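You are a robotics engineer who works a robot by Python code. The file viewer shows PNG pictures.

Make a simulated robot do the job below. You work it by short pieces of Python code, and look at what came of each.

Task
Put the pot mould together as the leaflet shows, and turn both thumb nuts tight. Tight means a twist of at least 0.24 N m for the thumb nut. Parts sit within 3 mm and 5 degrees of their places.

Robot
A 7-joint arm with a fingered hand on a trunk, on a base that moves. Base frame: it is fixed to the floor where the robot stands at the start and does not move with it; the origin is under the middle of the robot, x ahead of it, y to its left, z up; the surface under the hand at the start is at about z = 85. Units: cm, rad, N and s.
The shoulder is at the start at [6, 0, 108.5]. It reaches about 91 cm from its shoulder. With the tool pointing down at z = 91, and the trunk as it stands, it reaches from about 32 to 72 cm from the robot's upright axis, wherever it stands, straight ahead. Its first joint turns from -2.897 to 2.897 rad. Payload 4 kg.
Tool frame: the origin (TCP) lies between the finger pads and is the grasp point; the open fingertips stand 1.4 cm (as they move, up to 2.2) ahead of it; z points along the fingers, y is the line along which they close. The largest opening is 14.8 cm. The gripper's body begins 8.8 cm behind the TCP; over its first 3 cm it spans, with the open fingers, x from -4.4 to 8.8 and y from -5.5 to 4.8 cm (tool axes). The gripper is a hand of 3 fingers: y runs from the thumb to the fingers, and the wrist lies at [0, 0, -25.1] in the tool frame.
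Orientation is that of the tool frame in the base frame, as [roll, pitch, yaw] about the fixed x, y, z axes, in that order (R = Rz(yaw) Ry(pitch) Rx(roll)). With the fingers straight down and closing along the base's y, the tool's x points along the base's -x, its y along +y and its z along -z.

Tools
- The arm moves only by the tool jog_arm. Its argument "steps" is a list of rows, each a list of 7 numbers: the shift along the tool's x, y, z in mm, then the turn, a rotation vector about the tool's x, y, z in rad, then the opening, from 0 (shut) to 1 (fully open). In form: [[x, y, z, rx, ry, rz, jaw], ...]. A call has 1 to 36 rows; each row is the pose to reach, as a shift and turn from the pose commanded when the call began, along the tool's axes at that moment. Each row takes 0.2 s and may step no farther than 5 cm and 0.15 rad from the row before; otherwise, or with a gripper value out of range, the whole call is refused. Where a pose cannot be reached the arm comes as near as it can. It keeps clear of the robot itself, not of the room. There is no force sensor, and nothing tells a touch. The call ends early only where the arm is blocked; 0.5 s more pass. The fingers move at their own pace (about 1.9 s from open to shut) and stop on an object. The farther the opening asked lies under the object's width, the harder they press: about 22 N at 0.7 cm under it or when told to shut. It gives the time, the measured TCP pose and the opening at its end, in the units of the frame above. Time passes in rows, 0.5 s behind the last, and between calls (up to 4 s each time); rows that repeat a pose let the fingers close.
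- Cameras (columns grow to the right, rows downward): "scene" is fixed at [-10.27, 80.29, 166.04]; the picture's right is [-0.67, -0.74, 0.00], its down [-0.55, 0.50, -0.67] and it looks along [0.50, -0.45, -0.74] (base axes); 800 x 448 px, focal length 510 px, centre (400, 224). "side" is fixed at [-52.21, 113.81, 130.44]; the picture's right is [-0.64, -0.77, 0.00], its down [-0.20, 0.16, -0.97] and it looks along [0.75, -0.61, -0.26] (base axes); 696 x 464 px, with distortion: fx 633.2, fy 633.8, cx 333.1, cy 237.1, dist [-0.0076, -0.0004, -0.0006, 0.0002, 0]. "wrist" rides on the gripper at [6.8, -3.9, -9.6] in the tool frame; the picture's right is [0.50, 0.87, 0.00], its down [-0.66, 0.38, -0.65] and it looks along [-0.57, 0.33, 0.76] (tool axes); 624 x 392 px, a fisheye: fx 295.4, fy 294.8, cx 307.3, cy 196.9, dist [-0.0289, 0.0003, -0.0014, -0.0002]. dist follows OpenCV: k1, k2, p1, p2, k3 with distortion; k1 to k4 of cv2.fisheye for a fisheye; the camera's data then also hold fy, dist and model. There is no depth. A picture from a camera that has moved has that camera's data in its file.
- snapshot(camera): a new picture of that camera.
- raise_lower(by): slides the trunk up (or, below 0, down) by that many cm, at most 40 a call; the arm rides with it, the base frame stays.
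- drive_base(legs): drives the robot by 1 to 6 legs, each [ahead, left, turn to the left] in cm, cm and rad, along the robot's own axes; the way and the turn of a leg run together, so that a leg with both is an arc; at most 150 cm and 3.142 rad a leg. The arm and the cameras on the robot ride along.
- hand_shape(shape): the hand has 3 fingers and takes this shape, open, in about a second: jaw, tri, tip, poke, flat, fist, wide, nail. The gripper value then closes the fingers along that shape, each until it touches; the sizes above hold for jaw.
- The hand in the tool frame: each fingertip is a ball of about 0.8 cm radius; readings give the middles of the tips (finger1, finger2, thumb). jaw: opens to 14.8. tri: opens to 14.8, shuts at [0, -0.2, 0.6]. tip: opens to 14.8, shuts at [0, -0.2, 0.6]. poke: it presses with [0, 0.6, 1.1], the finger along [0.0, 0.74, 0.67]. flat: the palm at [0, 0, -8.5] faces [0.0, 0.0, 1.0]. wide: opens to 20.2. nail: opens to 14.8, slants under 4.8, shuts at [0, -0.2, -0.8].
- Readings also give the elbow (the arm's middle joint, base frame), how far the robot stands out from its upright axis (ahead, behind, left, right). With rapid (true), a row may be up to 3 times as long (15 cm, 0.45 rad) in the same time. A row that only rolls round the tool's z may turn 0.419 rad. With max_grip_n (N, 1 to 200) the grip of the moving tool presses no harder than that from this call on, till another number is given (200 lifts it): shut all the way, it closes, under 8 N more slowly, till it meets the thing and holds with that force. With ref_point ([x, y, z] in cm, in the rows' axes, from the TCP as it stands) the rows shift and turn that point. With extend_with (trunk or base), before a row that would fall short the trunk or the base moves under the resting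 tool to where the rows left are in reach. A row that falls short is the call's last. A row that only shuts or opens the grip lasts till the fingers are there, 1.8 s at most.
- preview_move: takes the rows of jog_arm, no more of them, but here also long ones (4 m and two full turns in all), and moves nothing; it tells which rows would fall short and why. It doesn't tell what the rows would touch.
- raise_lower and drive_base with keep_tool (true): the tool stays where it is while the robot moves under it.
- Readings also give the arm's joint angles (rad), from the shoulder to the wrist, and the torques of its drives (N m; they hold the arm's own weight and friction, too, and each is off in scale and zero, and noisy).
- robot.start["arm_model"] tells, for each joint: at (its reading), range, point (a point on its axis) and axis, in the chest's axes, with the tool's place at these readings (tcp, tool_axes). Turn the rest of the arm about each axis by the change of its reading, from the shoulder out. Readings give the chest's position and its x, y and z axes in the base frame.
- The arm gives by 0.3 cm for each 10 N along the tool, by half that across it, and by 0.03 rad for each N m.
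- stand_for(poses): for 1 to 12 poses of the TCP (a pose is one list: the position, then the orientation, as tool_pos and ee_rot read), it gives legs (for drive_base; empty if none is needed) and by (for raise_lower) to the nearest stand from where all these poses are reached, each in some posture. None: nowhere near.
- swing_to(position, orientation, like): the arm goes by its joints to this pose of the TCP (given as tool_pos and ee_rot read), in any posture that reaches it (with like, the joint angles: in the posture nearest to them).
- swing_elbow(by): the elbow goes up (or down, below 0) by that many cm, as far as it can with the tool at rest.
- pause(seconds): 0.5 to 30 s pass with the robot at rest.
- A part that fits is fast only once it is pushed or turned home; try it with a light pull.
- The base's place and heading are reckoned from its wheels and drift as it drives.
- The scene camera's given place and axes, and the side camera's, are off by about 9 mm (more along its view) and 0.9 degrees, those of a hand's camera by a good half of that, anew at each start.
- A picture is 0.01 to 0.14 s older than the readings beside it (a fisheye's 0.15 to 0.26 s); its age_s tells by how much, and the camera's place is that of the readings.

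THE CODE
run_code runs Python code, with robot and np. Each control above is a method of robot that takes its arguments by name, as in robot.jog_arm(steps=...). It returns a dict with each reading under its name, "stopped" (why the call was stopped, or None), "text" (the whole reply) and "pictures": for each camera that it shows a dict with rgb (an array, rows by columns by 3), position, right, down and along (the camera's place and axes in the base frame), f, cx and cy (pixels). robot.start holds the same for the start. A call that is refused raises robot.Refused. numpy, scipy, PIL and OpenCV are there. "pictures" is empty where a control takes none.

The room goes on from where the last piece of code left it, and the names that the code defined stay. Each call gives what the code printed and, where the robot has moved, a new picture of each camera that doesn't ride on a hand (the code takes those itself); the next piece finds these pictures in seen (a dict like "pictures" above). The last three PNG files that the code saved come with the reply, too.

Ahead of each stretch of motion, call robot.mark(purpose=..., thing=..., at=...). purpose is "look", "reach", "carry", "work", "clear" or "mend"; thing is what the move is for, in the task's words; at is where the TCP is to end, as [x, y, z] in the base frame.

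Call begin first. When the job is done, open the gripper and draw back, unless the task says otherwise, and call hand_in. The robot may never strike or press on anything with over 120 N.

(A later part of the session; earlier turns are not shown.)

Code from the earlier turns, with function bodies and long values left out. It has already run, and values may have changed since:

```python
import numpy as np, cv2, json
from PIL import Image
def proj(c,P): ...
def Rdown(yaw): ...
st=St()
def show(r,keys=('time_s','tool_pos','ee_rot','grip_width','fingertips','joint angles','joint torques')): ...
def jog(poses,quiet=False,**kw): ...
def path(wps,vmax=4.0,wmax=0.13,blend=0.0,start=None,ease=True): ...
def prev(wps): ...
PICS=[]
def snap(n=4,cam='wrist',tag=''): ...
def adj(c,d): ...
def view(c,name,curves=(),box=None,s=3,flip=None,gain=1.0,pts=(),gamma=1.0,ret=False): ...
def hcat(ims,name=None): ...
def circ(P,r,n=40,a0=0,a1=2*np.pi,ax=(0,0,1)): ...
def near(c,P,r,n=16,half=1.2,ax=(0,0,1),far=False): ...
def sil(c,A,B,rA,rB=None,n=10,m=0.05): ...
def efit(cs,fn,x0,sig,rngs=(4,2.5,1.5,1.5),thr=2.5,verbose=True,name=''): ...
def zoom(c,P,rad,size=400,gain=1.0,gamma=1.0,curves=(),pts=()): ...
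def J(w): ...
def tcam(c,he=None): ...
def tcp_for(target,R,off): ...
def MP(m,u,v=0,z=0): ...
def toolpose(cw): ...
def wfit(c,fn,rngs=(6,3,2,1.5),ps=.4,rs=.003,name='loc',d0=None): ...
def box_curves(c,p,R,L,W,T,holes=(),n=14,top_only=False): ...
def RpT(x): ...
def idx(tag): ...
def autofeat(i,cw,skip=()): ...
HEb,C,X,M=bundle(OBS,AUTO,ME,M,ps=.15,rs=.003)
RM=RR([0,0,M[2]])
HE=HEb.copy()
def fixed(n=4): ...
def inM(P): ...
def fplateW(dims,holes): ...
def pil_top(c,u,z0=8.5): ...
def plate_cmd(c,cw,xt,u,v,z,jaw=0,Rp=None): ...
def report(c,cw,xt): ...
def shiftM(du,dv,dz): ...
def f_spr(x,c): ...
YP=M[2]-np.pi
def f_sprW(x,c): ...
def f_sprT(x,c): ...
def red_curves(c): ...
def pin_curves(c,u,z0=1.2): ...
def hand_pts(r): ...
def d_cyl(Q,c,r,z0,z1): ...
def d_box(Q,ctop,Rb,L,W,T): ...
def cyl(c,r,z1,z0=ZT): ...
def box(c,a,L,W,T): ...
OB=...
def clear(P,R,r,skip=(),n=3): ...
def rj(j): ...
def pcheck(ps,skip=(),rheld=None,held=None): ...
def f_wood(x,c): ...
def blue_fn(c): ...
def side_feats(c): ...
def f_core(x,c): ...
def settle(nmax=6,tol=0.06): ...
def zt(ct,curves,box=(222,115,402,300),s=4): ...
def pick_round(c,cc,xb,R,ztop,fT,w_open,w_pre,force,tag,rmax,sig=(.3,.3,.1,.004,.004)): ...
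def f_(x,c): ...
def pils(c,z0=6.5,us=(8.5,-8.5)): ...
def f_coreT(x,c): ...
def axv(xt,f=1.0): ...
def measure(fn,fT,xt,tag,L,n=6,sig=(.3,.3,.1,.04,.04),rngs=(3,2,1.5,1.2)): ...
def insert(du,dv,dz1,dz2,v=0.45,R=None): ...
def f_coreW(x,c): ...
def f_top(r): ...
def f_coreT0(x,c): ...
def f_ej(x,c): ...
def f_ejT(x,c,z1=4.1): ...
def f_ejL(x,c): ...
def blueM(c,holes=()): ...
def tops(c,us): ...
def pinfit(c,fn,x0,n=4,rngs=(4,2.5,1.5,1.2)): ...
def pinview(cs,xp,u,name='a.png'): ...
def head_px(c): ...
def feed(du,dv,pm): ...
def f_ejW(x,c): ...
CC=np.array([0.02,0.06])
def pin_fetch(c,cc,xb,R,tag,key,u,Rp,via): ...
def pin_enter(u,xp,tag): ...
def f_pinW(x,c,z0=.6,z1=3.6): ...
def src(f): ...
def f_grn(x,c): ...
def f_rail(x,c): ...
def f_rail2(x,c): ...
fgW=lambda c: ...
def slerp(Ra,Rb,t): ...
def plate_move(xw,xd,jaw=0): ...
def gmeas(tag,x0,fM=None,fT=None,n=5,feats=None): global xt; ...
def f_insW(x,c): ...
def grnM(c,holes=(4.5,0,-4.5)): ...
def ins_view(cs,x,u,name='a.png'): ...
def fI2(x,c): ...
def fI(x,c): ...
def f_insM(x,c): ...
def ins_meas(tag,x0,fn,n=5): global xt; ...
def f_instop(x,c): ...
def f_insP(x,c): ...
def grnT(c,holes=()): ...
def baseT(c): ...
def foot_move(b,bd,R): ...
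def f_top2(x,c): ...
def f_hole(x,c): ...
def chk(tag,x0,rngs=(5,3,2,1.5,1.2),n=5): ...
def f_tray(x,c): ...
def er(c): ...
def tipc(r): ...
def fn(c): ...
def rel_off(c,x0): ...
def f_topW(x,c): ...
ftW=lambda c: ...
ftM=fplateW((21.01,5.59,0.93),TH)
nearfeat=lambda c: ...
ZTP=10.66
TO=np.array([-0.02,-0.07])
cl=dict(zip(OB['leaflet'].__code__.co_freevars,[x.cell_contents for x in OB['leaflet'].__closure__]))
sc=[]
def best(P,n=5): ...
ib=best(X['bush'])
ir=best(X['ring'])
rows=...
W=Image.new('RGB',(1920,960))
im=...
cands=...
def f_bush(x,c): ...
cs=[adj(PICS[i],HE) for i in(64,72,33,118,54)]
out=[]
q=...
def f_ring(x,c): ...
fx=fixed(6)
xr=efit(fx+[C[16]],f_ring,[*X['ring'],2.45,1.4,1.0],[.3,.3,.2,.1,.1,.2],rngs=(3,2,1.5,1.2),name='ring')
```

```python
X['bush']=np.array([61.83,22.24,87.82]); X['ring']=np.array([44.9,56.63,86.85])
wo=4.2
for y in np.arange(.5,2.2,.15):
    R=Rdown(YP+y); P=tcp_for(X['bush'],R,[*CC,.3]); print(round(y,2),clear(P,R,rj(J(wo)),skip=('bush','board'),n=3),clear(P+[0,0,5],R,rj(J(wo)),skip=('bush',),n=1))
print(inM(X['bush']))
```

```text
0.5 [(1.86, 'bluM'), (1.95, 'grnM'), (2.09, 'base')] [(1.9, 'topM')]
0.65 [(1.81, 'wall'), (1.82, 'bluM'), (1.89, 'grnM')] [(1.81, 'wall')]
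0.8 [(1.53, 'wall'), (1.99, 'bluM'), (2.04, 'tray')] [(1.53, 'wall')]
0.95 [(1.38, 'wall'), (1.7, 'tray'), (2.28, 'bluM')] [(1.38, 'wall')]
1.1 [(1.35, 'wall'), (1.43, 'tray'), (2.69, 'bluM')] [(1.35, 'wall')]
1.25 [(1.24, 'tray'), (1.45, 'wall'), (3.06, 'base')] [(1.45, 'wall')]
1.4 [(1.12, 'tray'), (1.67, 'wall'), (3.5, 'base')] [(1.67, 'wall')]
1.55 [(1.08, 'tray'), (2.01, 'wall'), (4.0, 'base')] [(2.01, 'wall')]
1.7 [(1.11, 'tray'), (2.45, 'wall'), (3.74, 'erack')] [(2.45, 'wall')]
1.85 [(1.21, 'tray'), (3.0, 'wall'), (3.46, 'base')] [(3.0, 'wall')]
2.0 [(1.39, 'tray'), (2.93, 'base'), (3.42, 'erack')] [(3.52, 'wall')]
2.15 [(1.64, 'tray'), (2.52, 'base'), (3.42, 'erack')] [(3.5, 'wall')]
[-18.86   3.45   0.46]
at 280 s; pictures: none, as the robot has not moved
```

```python
Rb=Rdown(YP+0.9); Pb=tcp_for(X['bush'],Rb,[*CC,.3])
p1=st.p+[0,0,0.2]
rel=[(p1,st.R,J(7.0)),(p1,st.R,J(8.4)),(p1,st.R,J(8.4))]
w=[(p1+[0,0,3.0],st.R,J(8.4)),(MP(M,-10,-1,16),Rdown(YP+.55),J(6)),(Pb+shiftM(1,-1,11),Rb,J(wo)),(Pb+[0,0,3.2],Rb,J(wo))]
ps=path(w,start=rel[-1]); print([clear(q[0],q[1],rj(q[2]),n=1) for q in ps]); r=prev(w+[(Pb,Rb,J(wo))])
assert 'every row is in reach' in r['text']
robot.mark(purpose='clear',thing='top plate',at=(p1+[0,0,3]).tolist())
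r=jog(rel); assert r['grip_width']>7.9
robot.mark(purpose='reach',thing='sprue bush',at=Pb.tolist())
jog(ps)
c=snap(5,tag='bush pre'); c0=adj(c,HE)
xb=efit([c0],f_bush,[*X['bush'],1.41,1.1],[.5,.5,.01,.05,.1],rngs=(8,4,2,1.5),name='bush (reading frame)')
hcat([view(c0,None,[proj(c0,q) for q in f_bush(xb,c0)],(0,0,624,392),2.4,ret=True)],'a.png')
fx=fixed(5); xw=efit(fx,ftM,[0,-.05,10.66,0,0,0],[.4,.4,.4,.03,.03,.03],rngs=(3,2,1.5,1.2),name='fixed: top plate in mould')
```

```text
[[(1.95, 'topM')], [(3.06, 'topM')], [(2.89, 'pilR')], [(2.7, 'pilR')], [(3.1, 'pilR')], [(1.57, 'pilR')], [(0.78, 'pilR')], [(2.37, 'topM')], [(2.11, 'wall')], [(1.62, 'wall')], [(1.42, 'wall')]]
every row is in reach
fingertips at the last pose, as now bent (base frame): [[60.5, 24.5, 87.9], [63.8, 23.3, 87.9], [60.4, 18.5, 87.5]]
{'time_s': 281.0, 'tool_pos': [53.88, 39.16, 99.25], 'ee_rot': [-3.097, -0.018, 1.892], 'grip_width': 8.55, 'fingertips': [[4.39, 2.63, 0.56], [-4.39, 2.48, 0.6], [0.04, -5.15, 0.65]], 'joint angles': [-0.333, 0.895, -0.853, 1.129, 0.642, 1.421, -0.403], 'joint torques': [-0.09, -17.17, -4.19, -4.9, 0.06, 0.07, 0.04]} 
{'time_s': 283.7, 'tool_pos': [61.82, 22.28, 91.35], 'ee_rot': [-3.138, -0.003, 2.8], 'grip_width': 4.18, 'fingertips': [[2.38, 1.36, 0.56], [-2.52, 1.51, 0.59], [0.01, -2.91, 0.63]], 'joint angles': [0.141, 1.089, -0.607, 0.866, 0.546, 1.319, -1.484], 'joint torques': [-0.49, -19.44, -3.56, -5.18, 0.0, -0.02, 0.04]} 
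bush (reading frame) [61.834, 22.032, 87.82, 1.337, 0.572] n 51 med px 0.49
fixed: top plate in mould [0.014, -0.006, 10.678, -0.003, -0.001, -0.002] n 326 med px 0.15
at 284 s; pictures: scene, side, a.png
```

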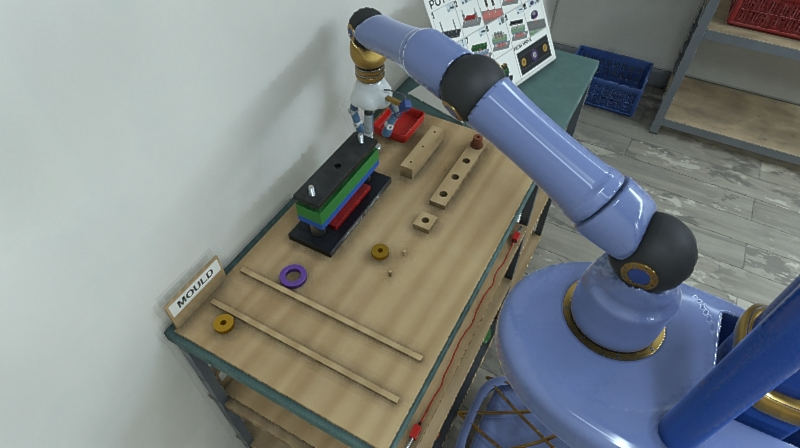

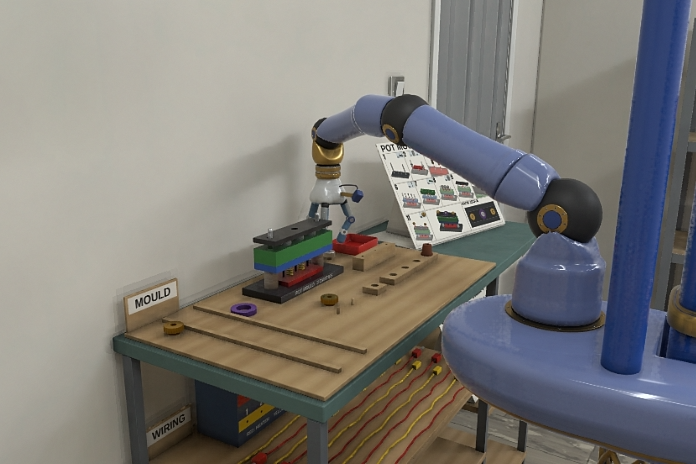

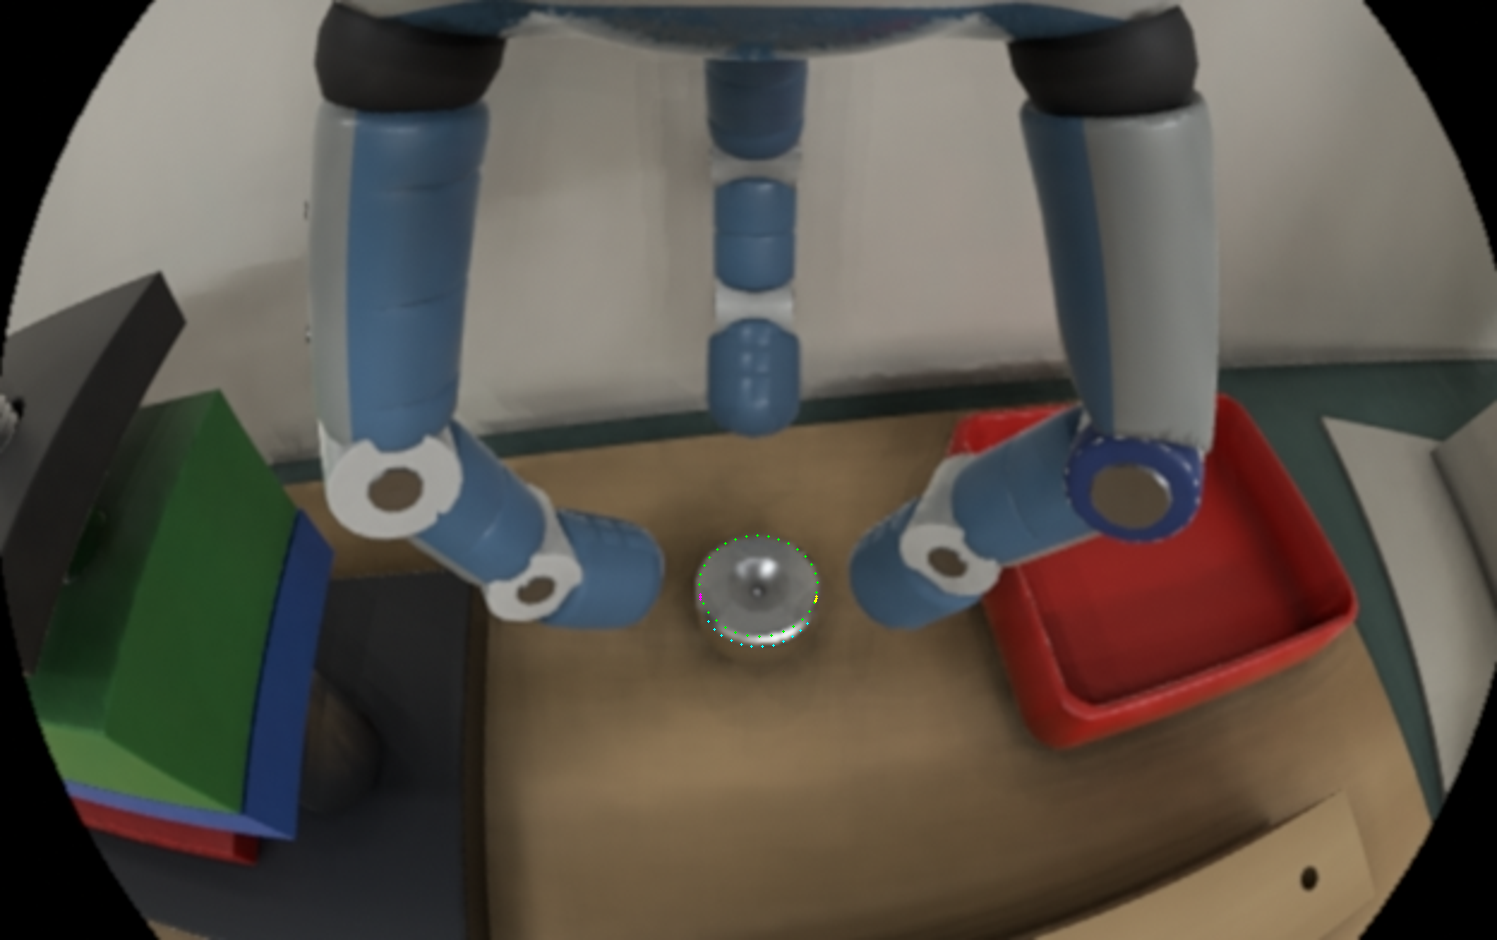

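```python
TO=np.array([0.0,-0.03])
def f_bushP(x,c): return [circ(np.array(x[:3])-[0,0,.08],x[3],48)]
xb=efit([c0],f_bushP,[61.76,22.08,87.82,1.43],[.3,.3,.01,.05],rngs=(2.5,1.5,1.2),name='bush')
hcat([zoom(c0,xb[:3],2.2,700,curves=f_bushP(xb,c0)),zoom(c0,xb[:3],2.2,700)],'a.png')
```

```text
bush [61.733, 22.033, 87.82, 1.413] n 44 med px 0.20
at 284 s; pictures: a.png
```

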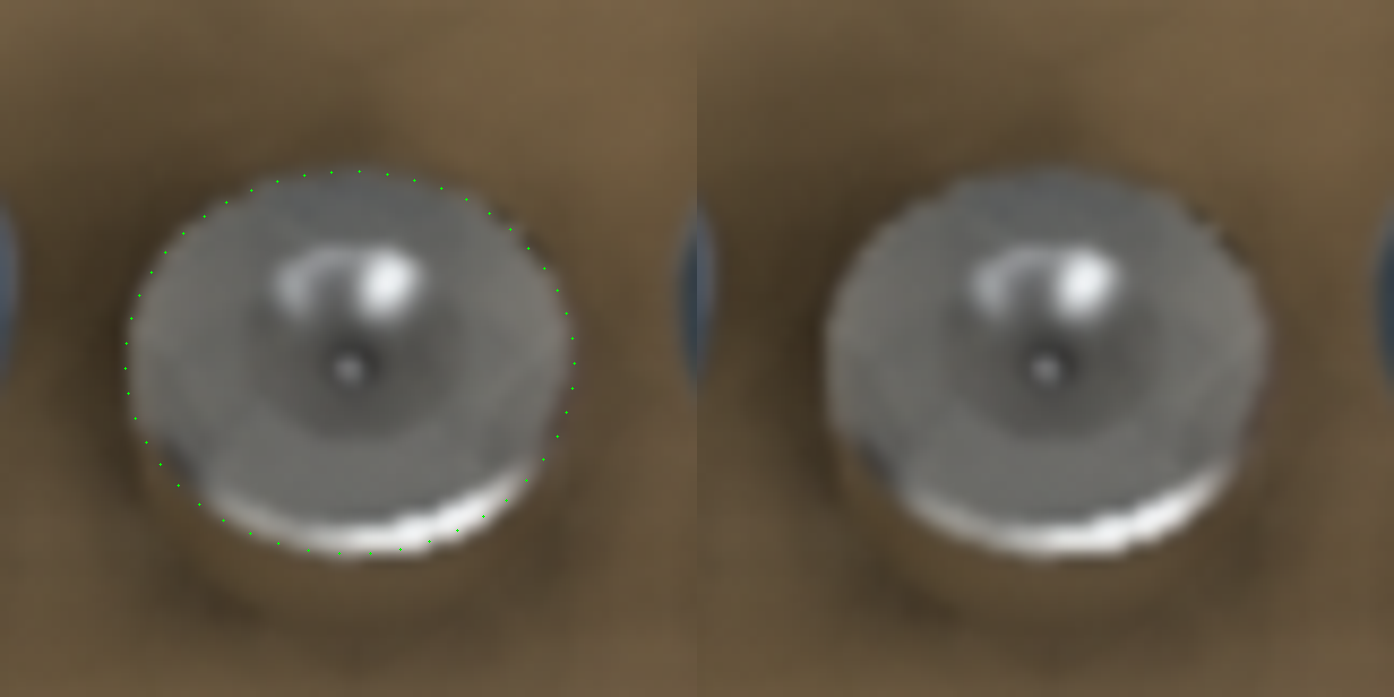

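```python
def fB(x,c):
    P=np.array(x[:3]); a=axv(x); a=a/np.linalg.norm(a)
    return [circ(P+a*.08,1.415,48,ax=a)]
xt,ims=pick_round(c,c0,xb[:3],Rb,0.22,fB,wo,3.3,9,'bush',2.3,sig=(.3,.3,.03,.004,.004))
hcat(ims,'a.png'); show(st.last); print(tipc(st.last))
```

```text
in tool [0.02, 0.257, 0.177, -0.005, 0.004] n 45 med px 0.23
{'time_s': 286.4, 'tool_pos': [61.83, 22.26, 88.0], 'ee_rot': [-3.138, -0.003, 2.8], 'grip_width': 2.52, 'fingertips': [[1.74, 1.01, 0.52], [-1.73, 1.05, 0.49], [0.12, -2.06, 0.6]], 'joint angles': [0.126, 1.133, -0.628, 0.902, 0.59, 1.258, -1.51], 'joint torques': [-0.06, -19.46, -3.56, -5.36, 0.02, 0.02, 0.05]} 
in tool [-0.044, 0.022, 0.233, -0.006, 0.011] n 42 med px 0.14
{'time_s': 286.4, 'tool_pos': [61.83, 22.26, 88.0], 'ee_rot': [-3.138, -0.003, 2.8], 'grip_width': 2.52, 'fingertips': [[1.74, 1.01, 0.52], [-1.73, 1.05, 0.49], [0.12, -2.06, 0.6]], 'joint angles': [0.126, 1.133, -0.628, 0.902, 0.59, 1.258, -1.51], 'joint torques': [-0.06, -19.46, -3.56, -5.36, 0.02, 0.02, 0.05]} 
(array([-0.01, -0.03]), np.float64(2.033544883246246))
at 286 s; pictures: scene, side, a.png
```

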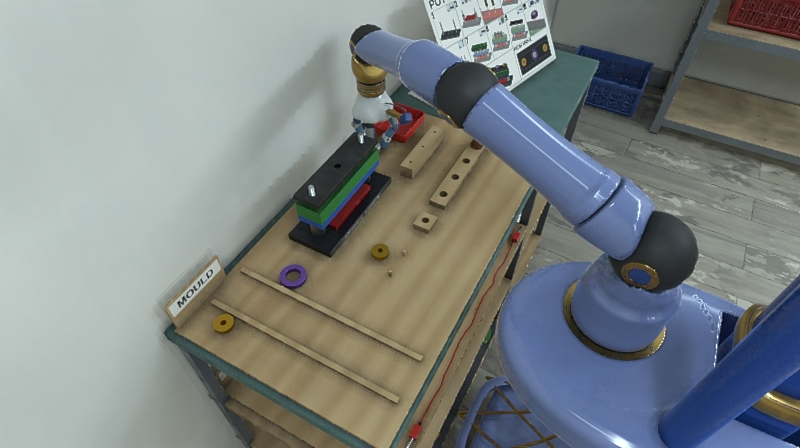

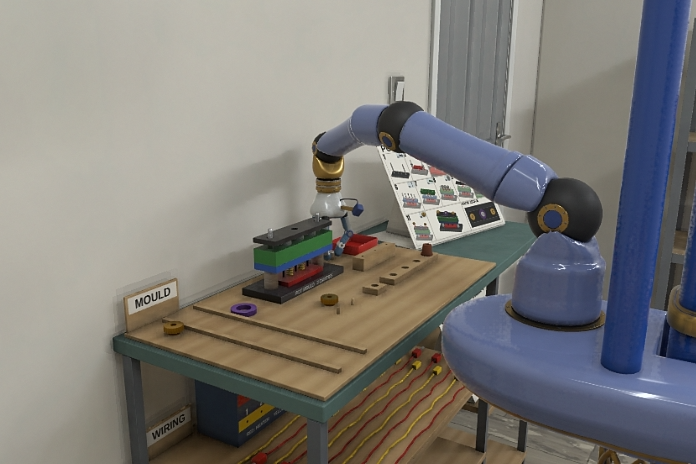

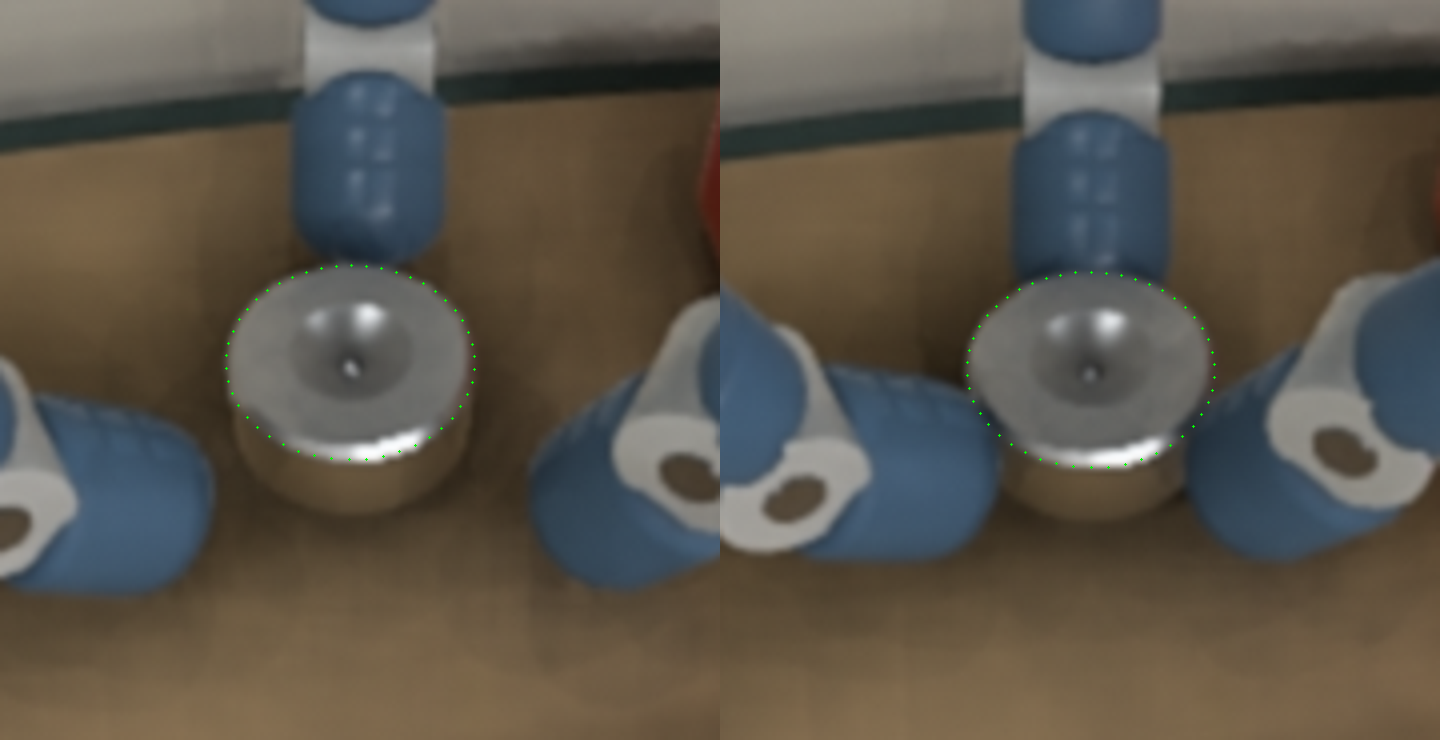

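```python
OB.pop('bush',None); HBU=1.95
xt=np.array([-0.02,0.0,0.2,0,0]); Rq=Rdown(YP+1.8)
Pov=tcp_for(MP(M,*TO,ZTP+1.3),Rq,xt[:3]+[0,0,HBU])+shiftM(0,0.08,0)
w=[(st.p+[0,0,3],Rb,0),(MP(M,-17.5,1.5,13),Rdown(YP+1.1),0),(MP(M,-12,0,16.8),Rdown(YP+1.3),0),(MP(M,-4,0,16.3),Rdown(YP+1.7),0),(Pov,Rq,0)]
ps=path([w[0]],vmax=1.2); ps=ps+path(w[1:],vmax=3.0,start=w[0])
pp=np.array([[0,0,2.15]]); print(len(ps),pcheck(ps,rheld=2.05,held=(pp,.65),skip=('board',)))
robot.mark(purpose='carry',thing='sprue bush',at=MP(M,0,0,12.4).tolist())
jog(ps)
def topT(c): return box_curves(c,MP(M,*TO,ZTP),RM,21.0,5.6,1.0,[],n=24,top_only=True)
c=snap(6,tag='bush over'); c0=adj(c,HE); fx=fixed(6)
hcat([view(c0,None,[proj(c0,q) for q in topT(c0)+[circ(MP(M,*TO,ZTP),.7,16)]],(0,0,624,392),2.4,ret=True)],'a.png')
hcat([zoom(q,MP(M,0,0,12),3.5,620,gamma=.7) for q in [c0]+fx],'b.png')
```

```text
clearance [(0.65, 'topM'), (1.16, 'pilR'), (1.66, 'iM'), (1.87, 'wall'), (2.38, 'tray')]
16 0.65
{'time_s': 290.0, 'tool_pos': [52.36, 38.84, 101.4], 'ee_rot': [-3.137, -0.006, -2.586], 'grip_width': 2.47, 'fingertips': [[1.46, 1.04, 0.5], [-1.73, 1.05, 0.49], [0.12, -2.06, 0.6]], 'joint angles': [-0.232, 0.696, -0.531, 1.251, 0.34, 1.286, -2.068], 'joint torques': [0.47, -16.38, -2.62, -6.36, 0.06, 0.1, 0.06]}
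at 290 s; pictures: scene, side, a.png, b.png
```

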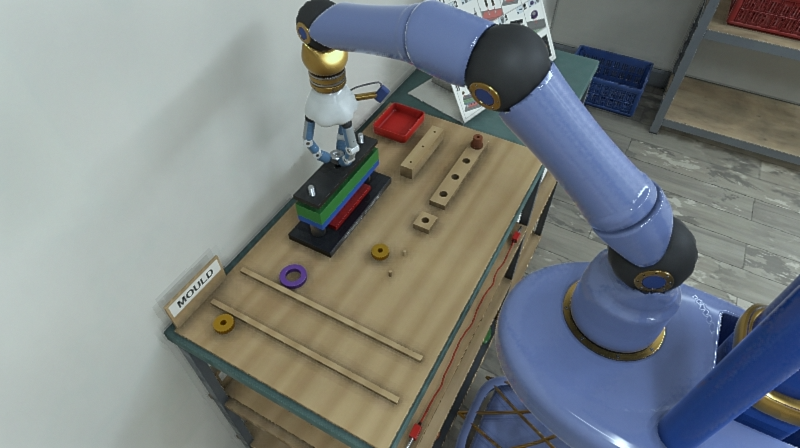

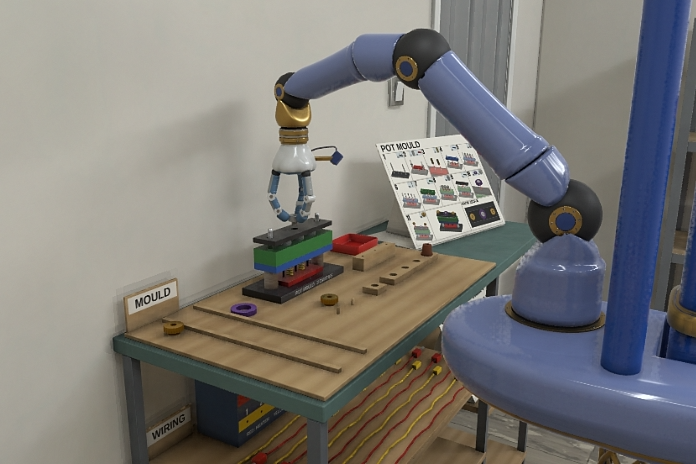

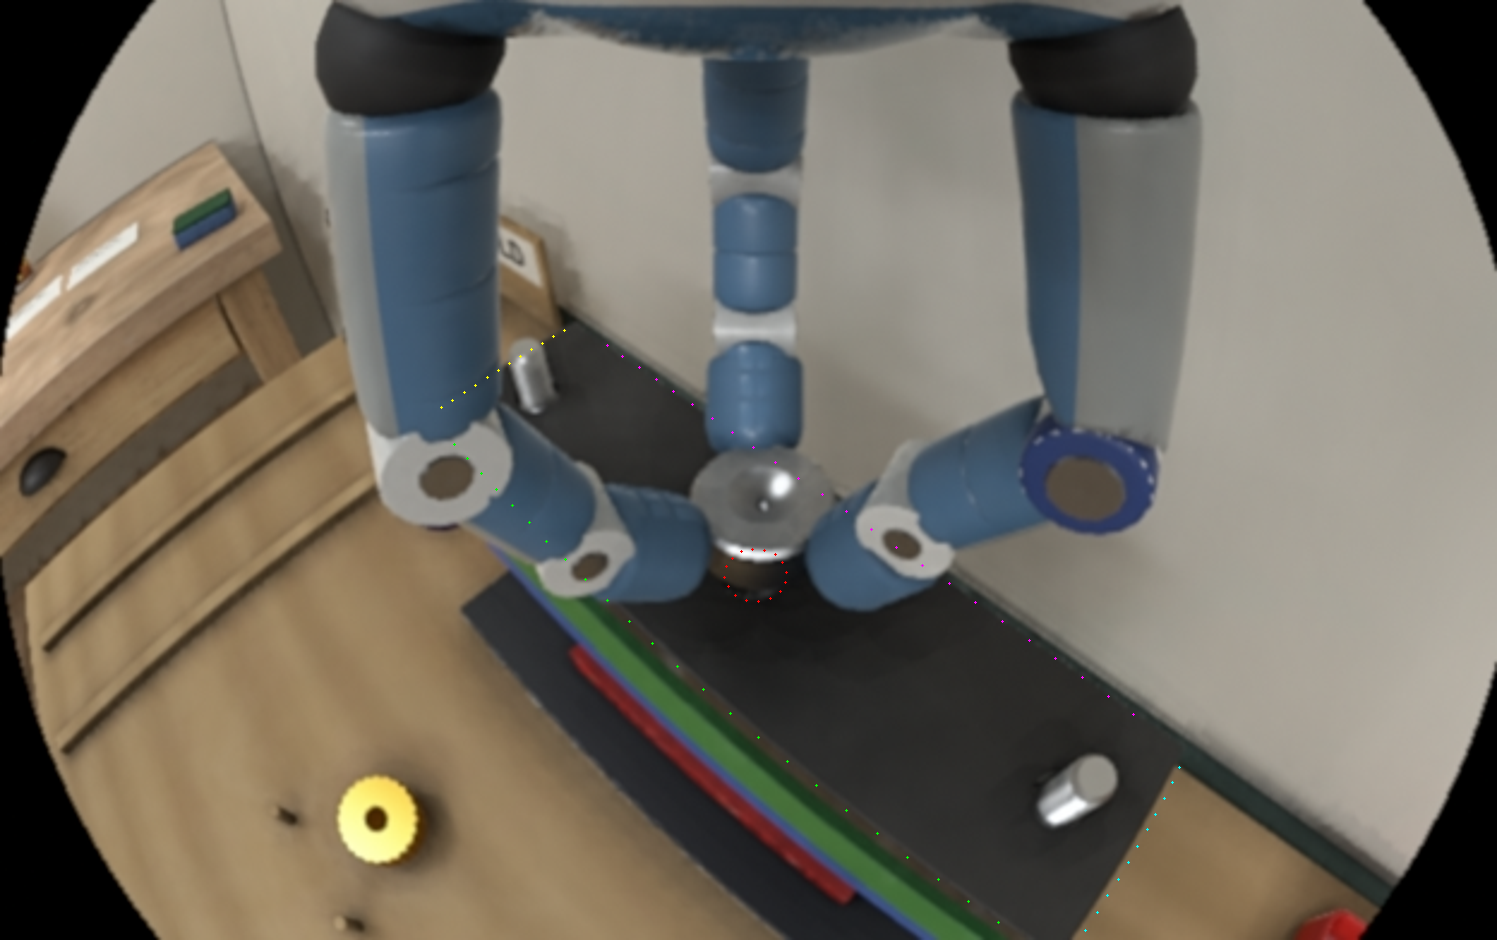

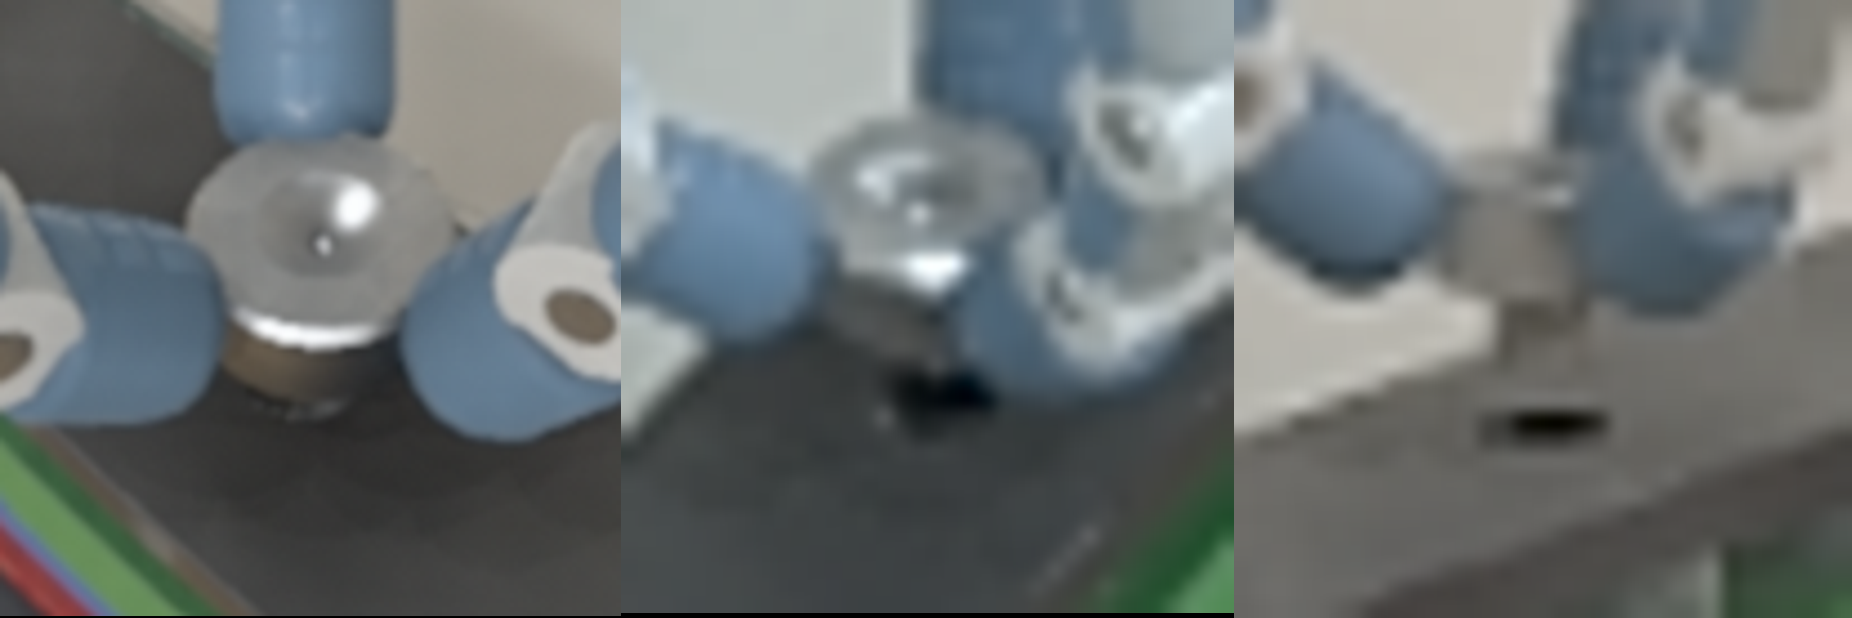

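```python
def fnT(c):
    g=grnM(c,()); t=topT(c); m=M
    return [t[1],t[3],g[0],g[1],circ(X['nutA'],.48,12),circ(MP(M,-8.5,0,12.56),.45,16)]+sil(c,MP(M,8.5,0,11.0),MP(M,8.5,0,12.2),.47,n=6)+sil(c,MP(M,-8.5,0,11.0),MP(M,-8.5,0,12.2),.47,n=6)
cw=wfit(c,fnT,rngs=(4,2.5,1.5))
def f_bM(x,c):
    up=RM@np.array([x[3],-x[4],1.]); up/=np.linalg.norm(up); B=MP(M,*x[:3]); T=B+up*HBU; rs=x[5]
    if c['cam']=='wrist': return [circ(T-up*.08,1.415,48,ax=up),near(c,T-up*1.13,1.41,14,.7,ax=up)]
    if c['cam']=='scene': return [circ(T-up*.08,1.41,24,ax=up)]
    return sil(c,B+up*.15,B+up*.65,rs,n=5)+[near(c,B,rs,6,.6,ax=up),near(c,T-up*1.13,1.41,12,.9,ax=up)[:5],near(c,T-up*.08,1.41,10,.6,ax=up,far=True)]
cs=[cw]+fx
xi=efit(cs,f_bM,[0,-.03,11.9,0,0,.55],[.4,.4,.4,.08,.08,.1],rngs=(4,2.5,1.5,1.2),name='bush foot')
xt=efit([tcam(c)],lambda x,c:fB(x,c)+[near(c,np.array(x[:3])+axv(x)*1.13,1.41,14,.7,ax=axv(x))],xt,[.3,.3,.1,.08,.08],rngs=(4,2.5,1.5),name='in tool'); print(tipc(st.last))
pm,Rm=toolpose(cw); print('wrist foot',inM(pm+Rm@(xt[:3]+HBU*axv(xt))), RM.T@Rm@-axv(xt)*[1,-1,1])
hcat([zoom(q,MP(M,0,0,12),3.5,620,gamma=.7,curves=f_bM(xi,q)+[circ(MP(M,*TO,ZTP),.72,16)]) for q in cs],'b.png')
hcat([view(cw,None,[proj(cw,q) for q in fnT(cw)],(100,100,560,392),3,ret=True)],'a.png')
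```

```text
loc shift [-0.02 -0.06  0.08] rot [-1.64 -0.43 -3.13] n 111 med px 0.17 tcp(map) [ 52.37  38.76 101.46]
bush foot [-0.025, 0.053, 11.705, -0.009, 0.027, 0.543] n 82 med px 0.29
in tool [-0.128, -0.11, 0.384, 0.003, -0.004] n 47 med px 0.19
(array([-0.14, -0.11]), np.float64(1.9684642985293872))
wrist foot [-0.28 -0.05 11.77] [0.01 0.01 1.  ]
at 290 s; pictures: b.png, a.png
```

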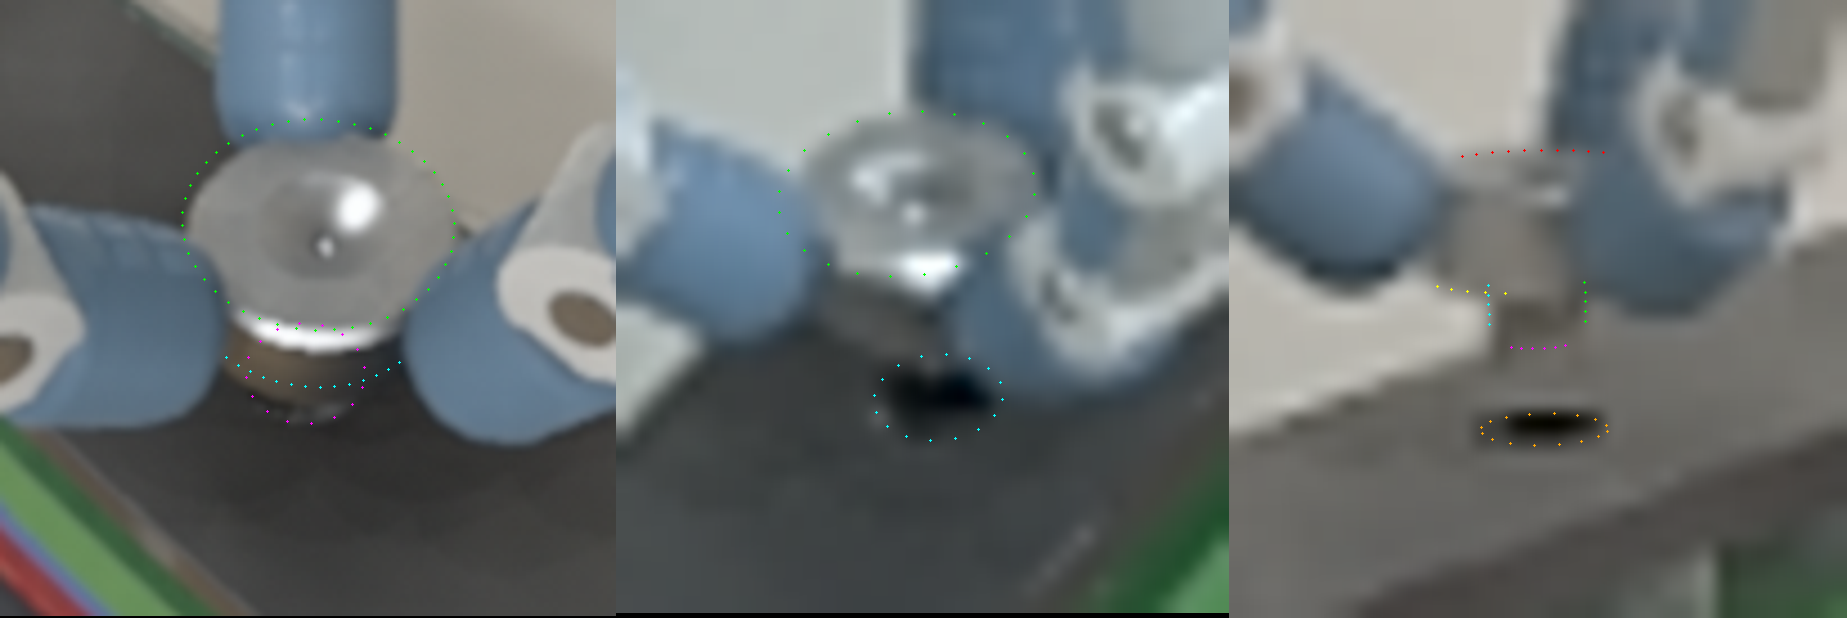

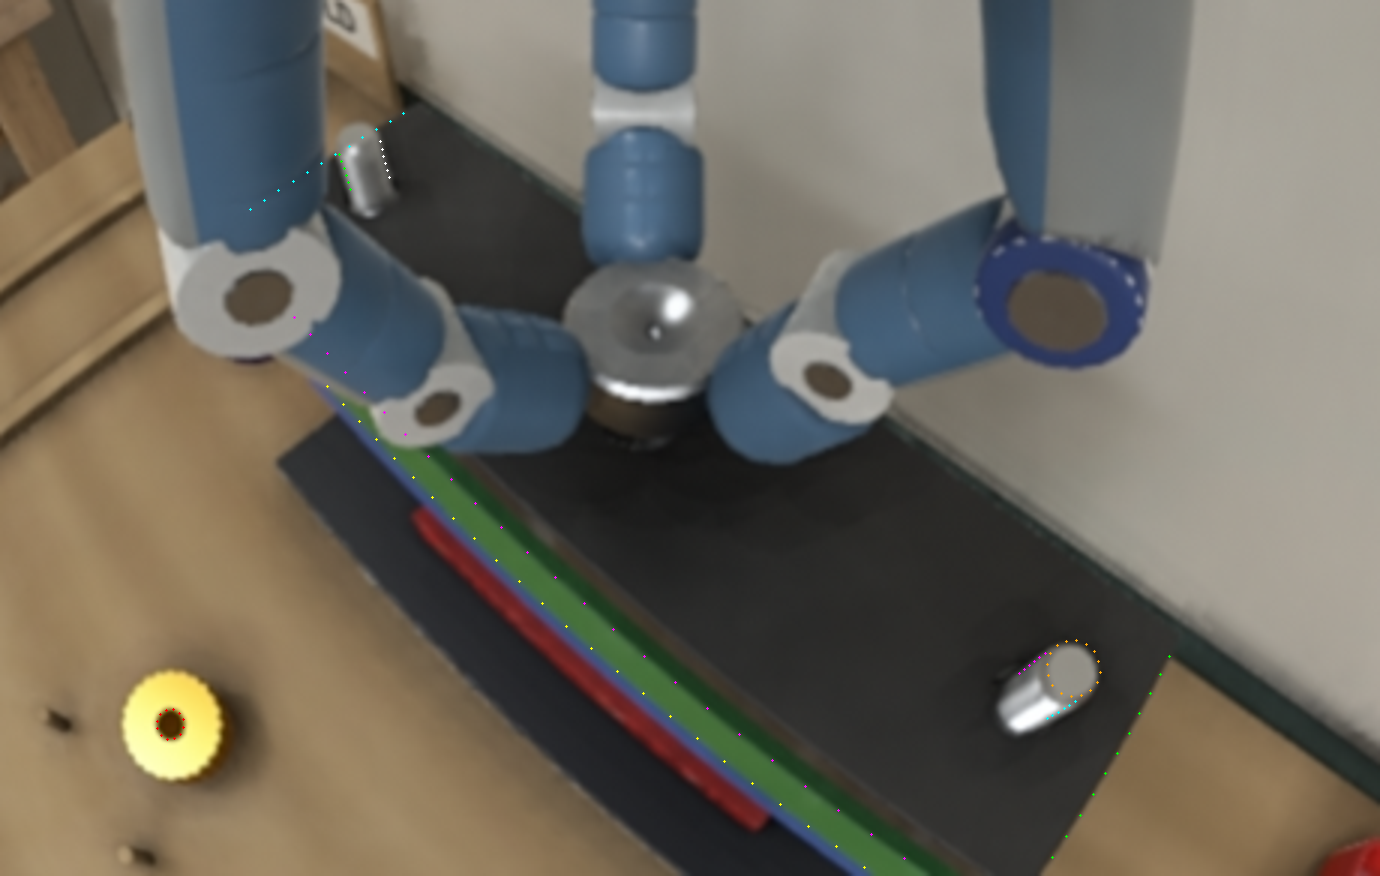

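```python
xi=efit(cs,f_bM,[-.25,-.05,11.72,0,0,.54],[.4,.4,.4,.06,.06,.05],rngs=(2,1.5,1.2),name='bush foot')
hcat([zoom(q,MP(M,0,0,12),3.5,620,gamma=.7,curves=f_bM(xi,q)+[circ(MP(M,*TO,ZTP),.72,16)]) for q in cs],'b.png')
```

```text
bush foot [-0.16, 0.086, 11.602, -0.004, -0.021, 0.538] n 100 med px 0.32
at 290 s; pictures: b.png
```

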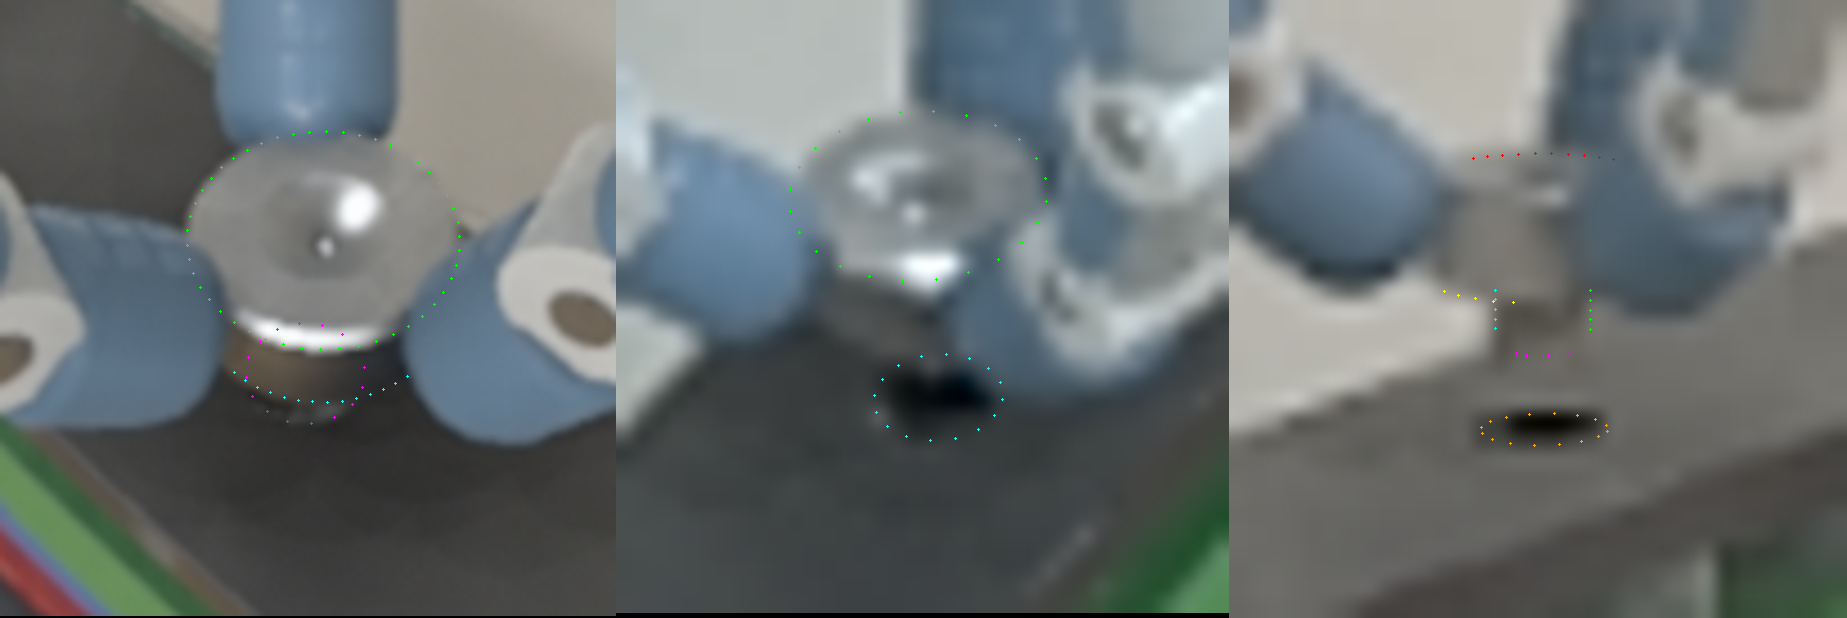

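```python
jog(path([(st.p+shiftM(0.18,-0.08,-0.72),st.R,0)],vmax=0.35),quiet=True)
c=snap(6,tag='bush low'); cw=wfit(c,fnT,rngs=(4,2.5,1.5)); fx=fixed(6); cs=[cw]+fx
xt=efit([tcam(c)],lambda x,c:fB(x,c)+[near(c,np.array(x[:3])+axv(x)*1.13,1.41,14,.7,ax=axv(x))],xt,[.3,.3,.1,.08,.08],rngs=(4,2.5,1.5),name='in tool')
pm,Rm=toolpose(cw); b=inM(pm+Rm@(xt[:3]+HBU*axv(xt))); print('wrist foot',b)
xi=efit(cs,f_bM,[*(b+[.06,.07,-.1]),0,0,.54],[.4,.4,.4,.06,.06,.02],rngs=(2,1.5,1.2),name='bush foot')
hcat([zoom(q,MP(M,0,0,11.5),3.5,620,gamma=.7,curves=f_bM(xi,q)+[circ(MP(M,*TO,ZTP),.72,16)]) for q in cs],'b.png')
```

```text
loc shift [-0.05  0.05  0.01] rot [-1.28 -1.62 -2.5 ] n 109 med px 0.19 tcp(map) [ 52.19  39.06 100.75]
in tool [-0.129, -0.089, 0.403, -0.006, -0.016] n 49 med px 0.23
wrist foot [ 0.07 -0.1  11.03]
bush foot [0.082, -0.066, 11.008, 0.021, -0.021, 0.547] n 101 med px 0.22
at 291 s; pictures: scene, side, b.png
```

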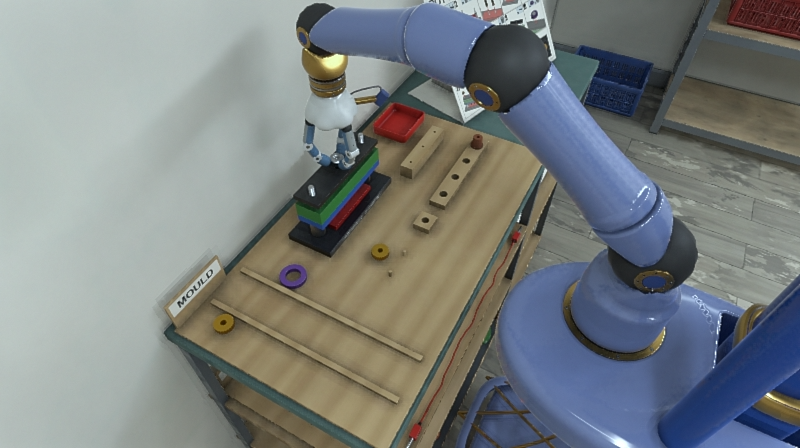

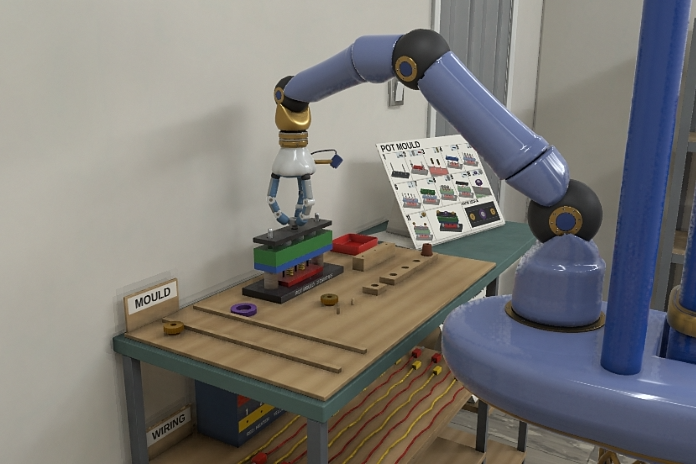

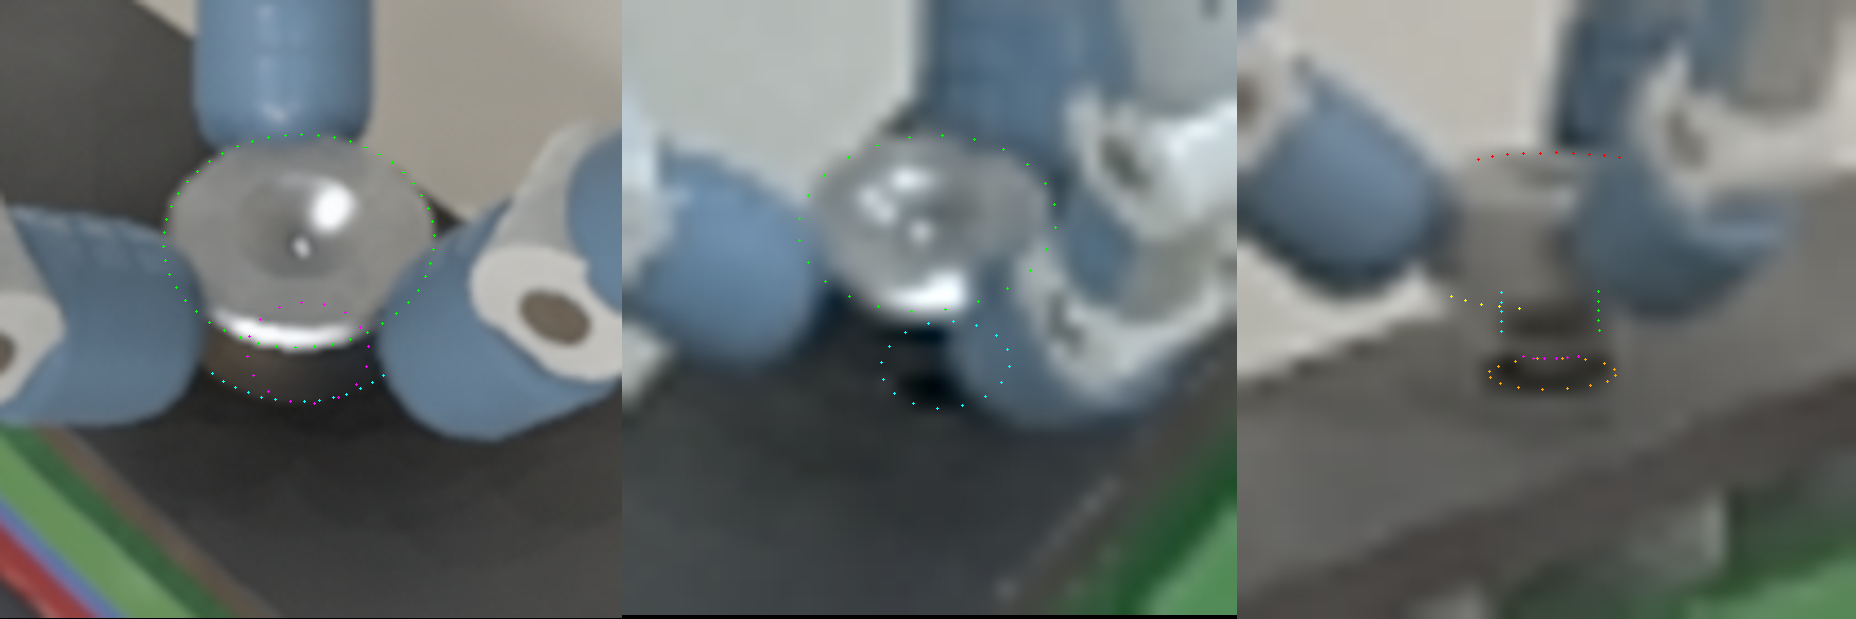

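```python
r=insert(-0.06,0.03,0.15,1.02,v=0.3)
c=snap(5,tag='bush in'); cw=wfit(c,fnT,rngs=(4,2.5,1.5))
x1=efit([tcam(c)],lambda x,c:fB(x,c),xt,[.3,.3,.1,.08,.08],rngs=(5,3,1.5),name='in tool')
pm,Rm=toolpose(cw); b=inM(pm+Rm@(x1[:3]+HBU*axv(x1))); print('wrist foot',b)
fx=fixed(4)
hcat([zoom(q,MP(M,0,0,11.5),3.5,620,gamma=.7) for q in [cw]+fx],'b.png')
```

```text
{'time_s': 292.2, 'tool_pos': [52.34, 38.99, 99.58], 'ee_rot': [-3.139, -0.006, -2.586], 'grip_width': 2.54, 'fingertips': [[1.46, 1.04, 0.5], [-1.73, 1.05, 0.49], [0.12, -2.06, 0.6]], 'joint angles': [-0.232, 0.71, -0.518, 1.279, 0.344, 1.244, -2.068], 'joint torques': [-0.35, -16.14, -2.37, -6.1, 0.15, 0.14, 0.04]} 
loc shift [-0.07  0.07  0.12] rot [-1.6  -0.95 -1.5 ] n 101 med px 0.14 tcp(map) [52.29 39.06 99.79]
in tool [-0.172, -0.065, 0.444, -0.019, -0.021] n 38 med px 0.13
wrist foot [ 0.06  0.05 10.04]
at 292 s; pictures: scene, side, b.png
```

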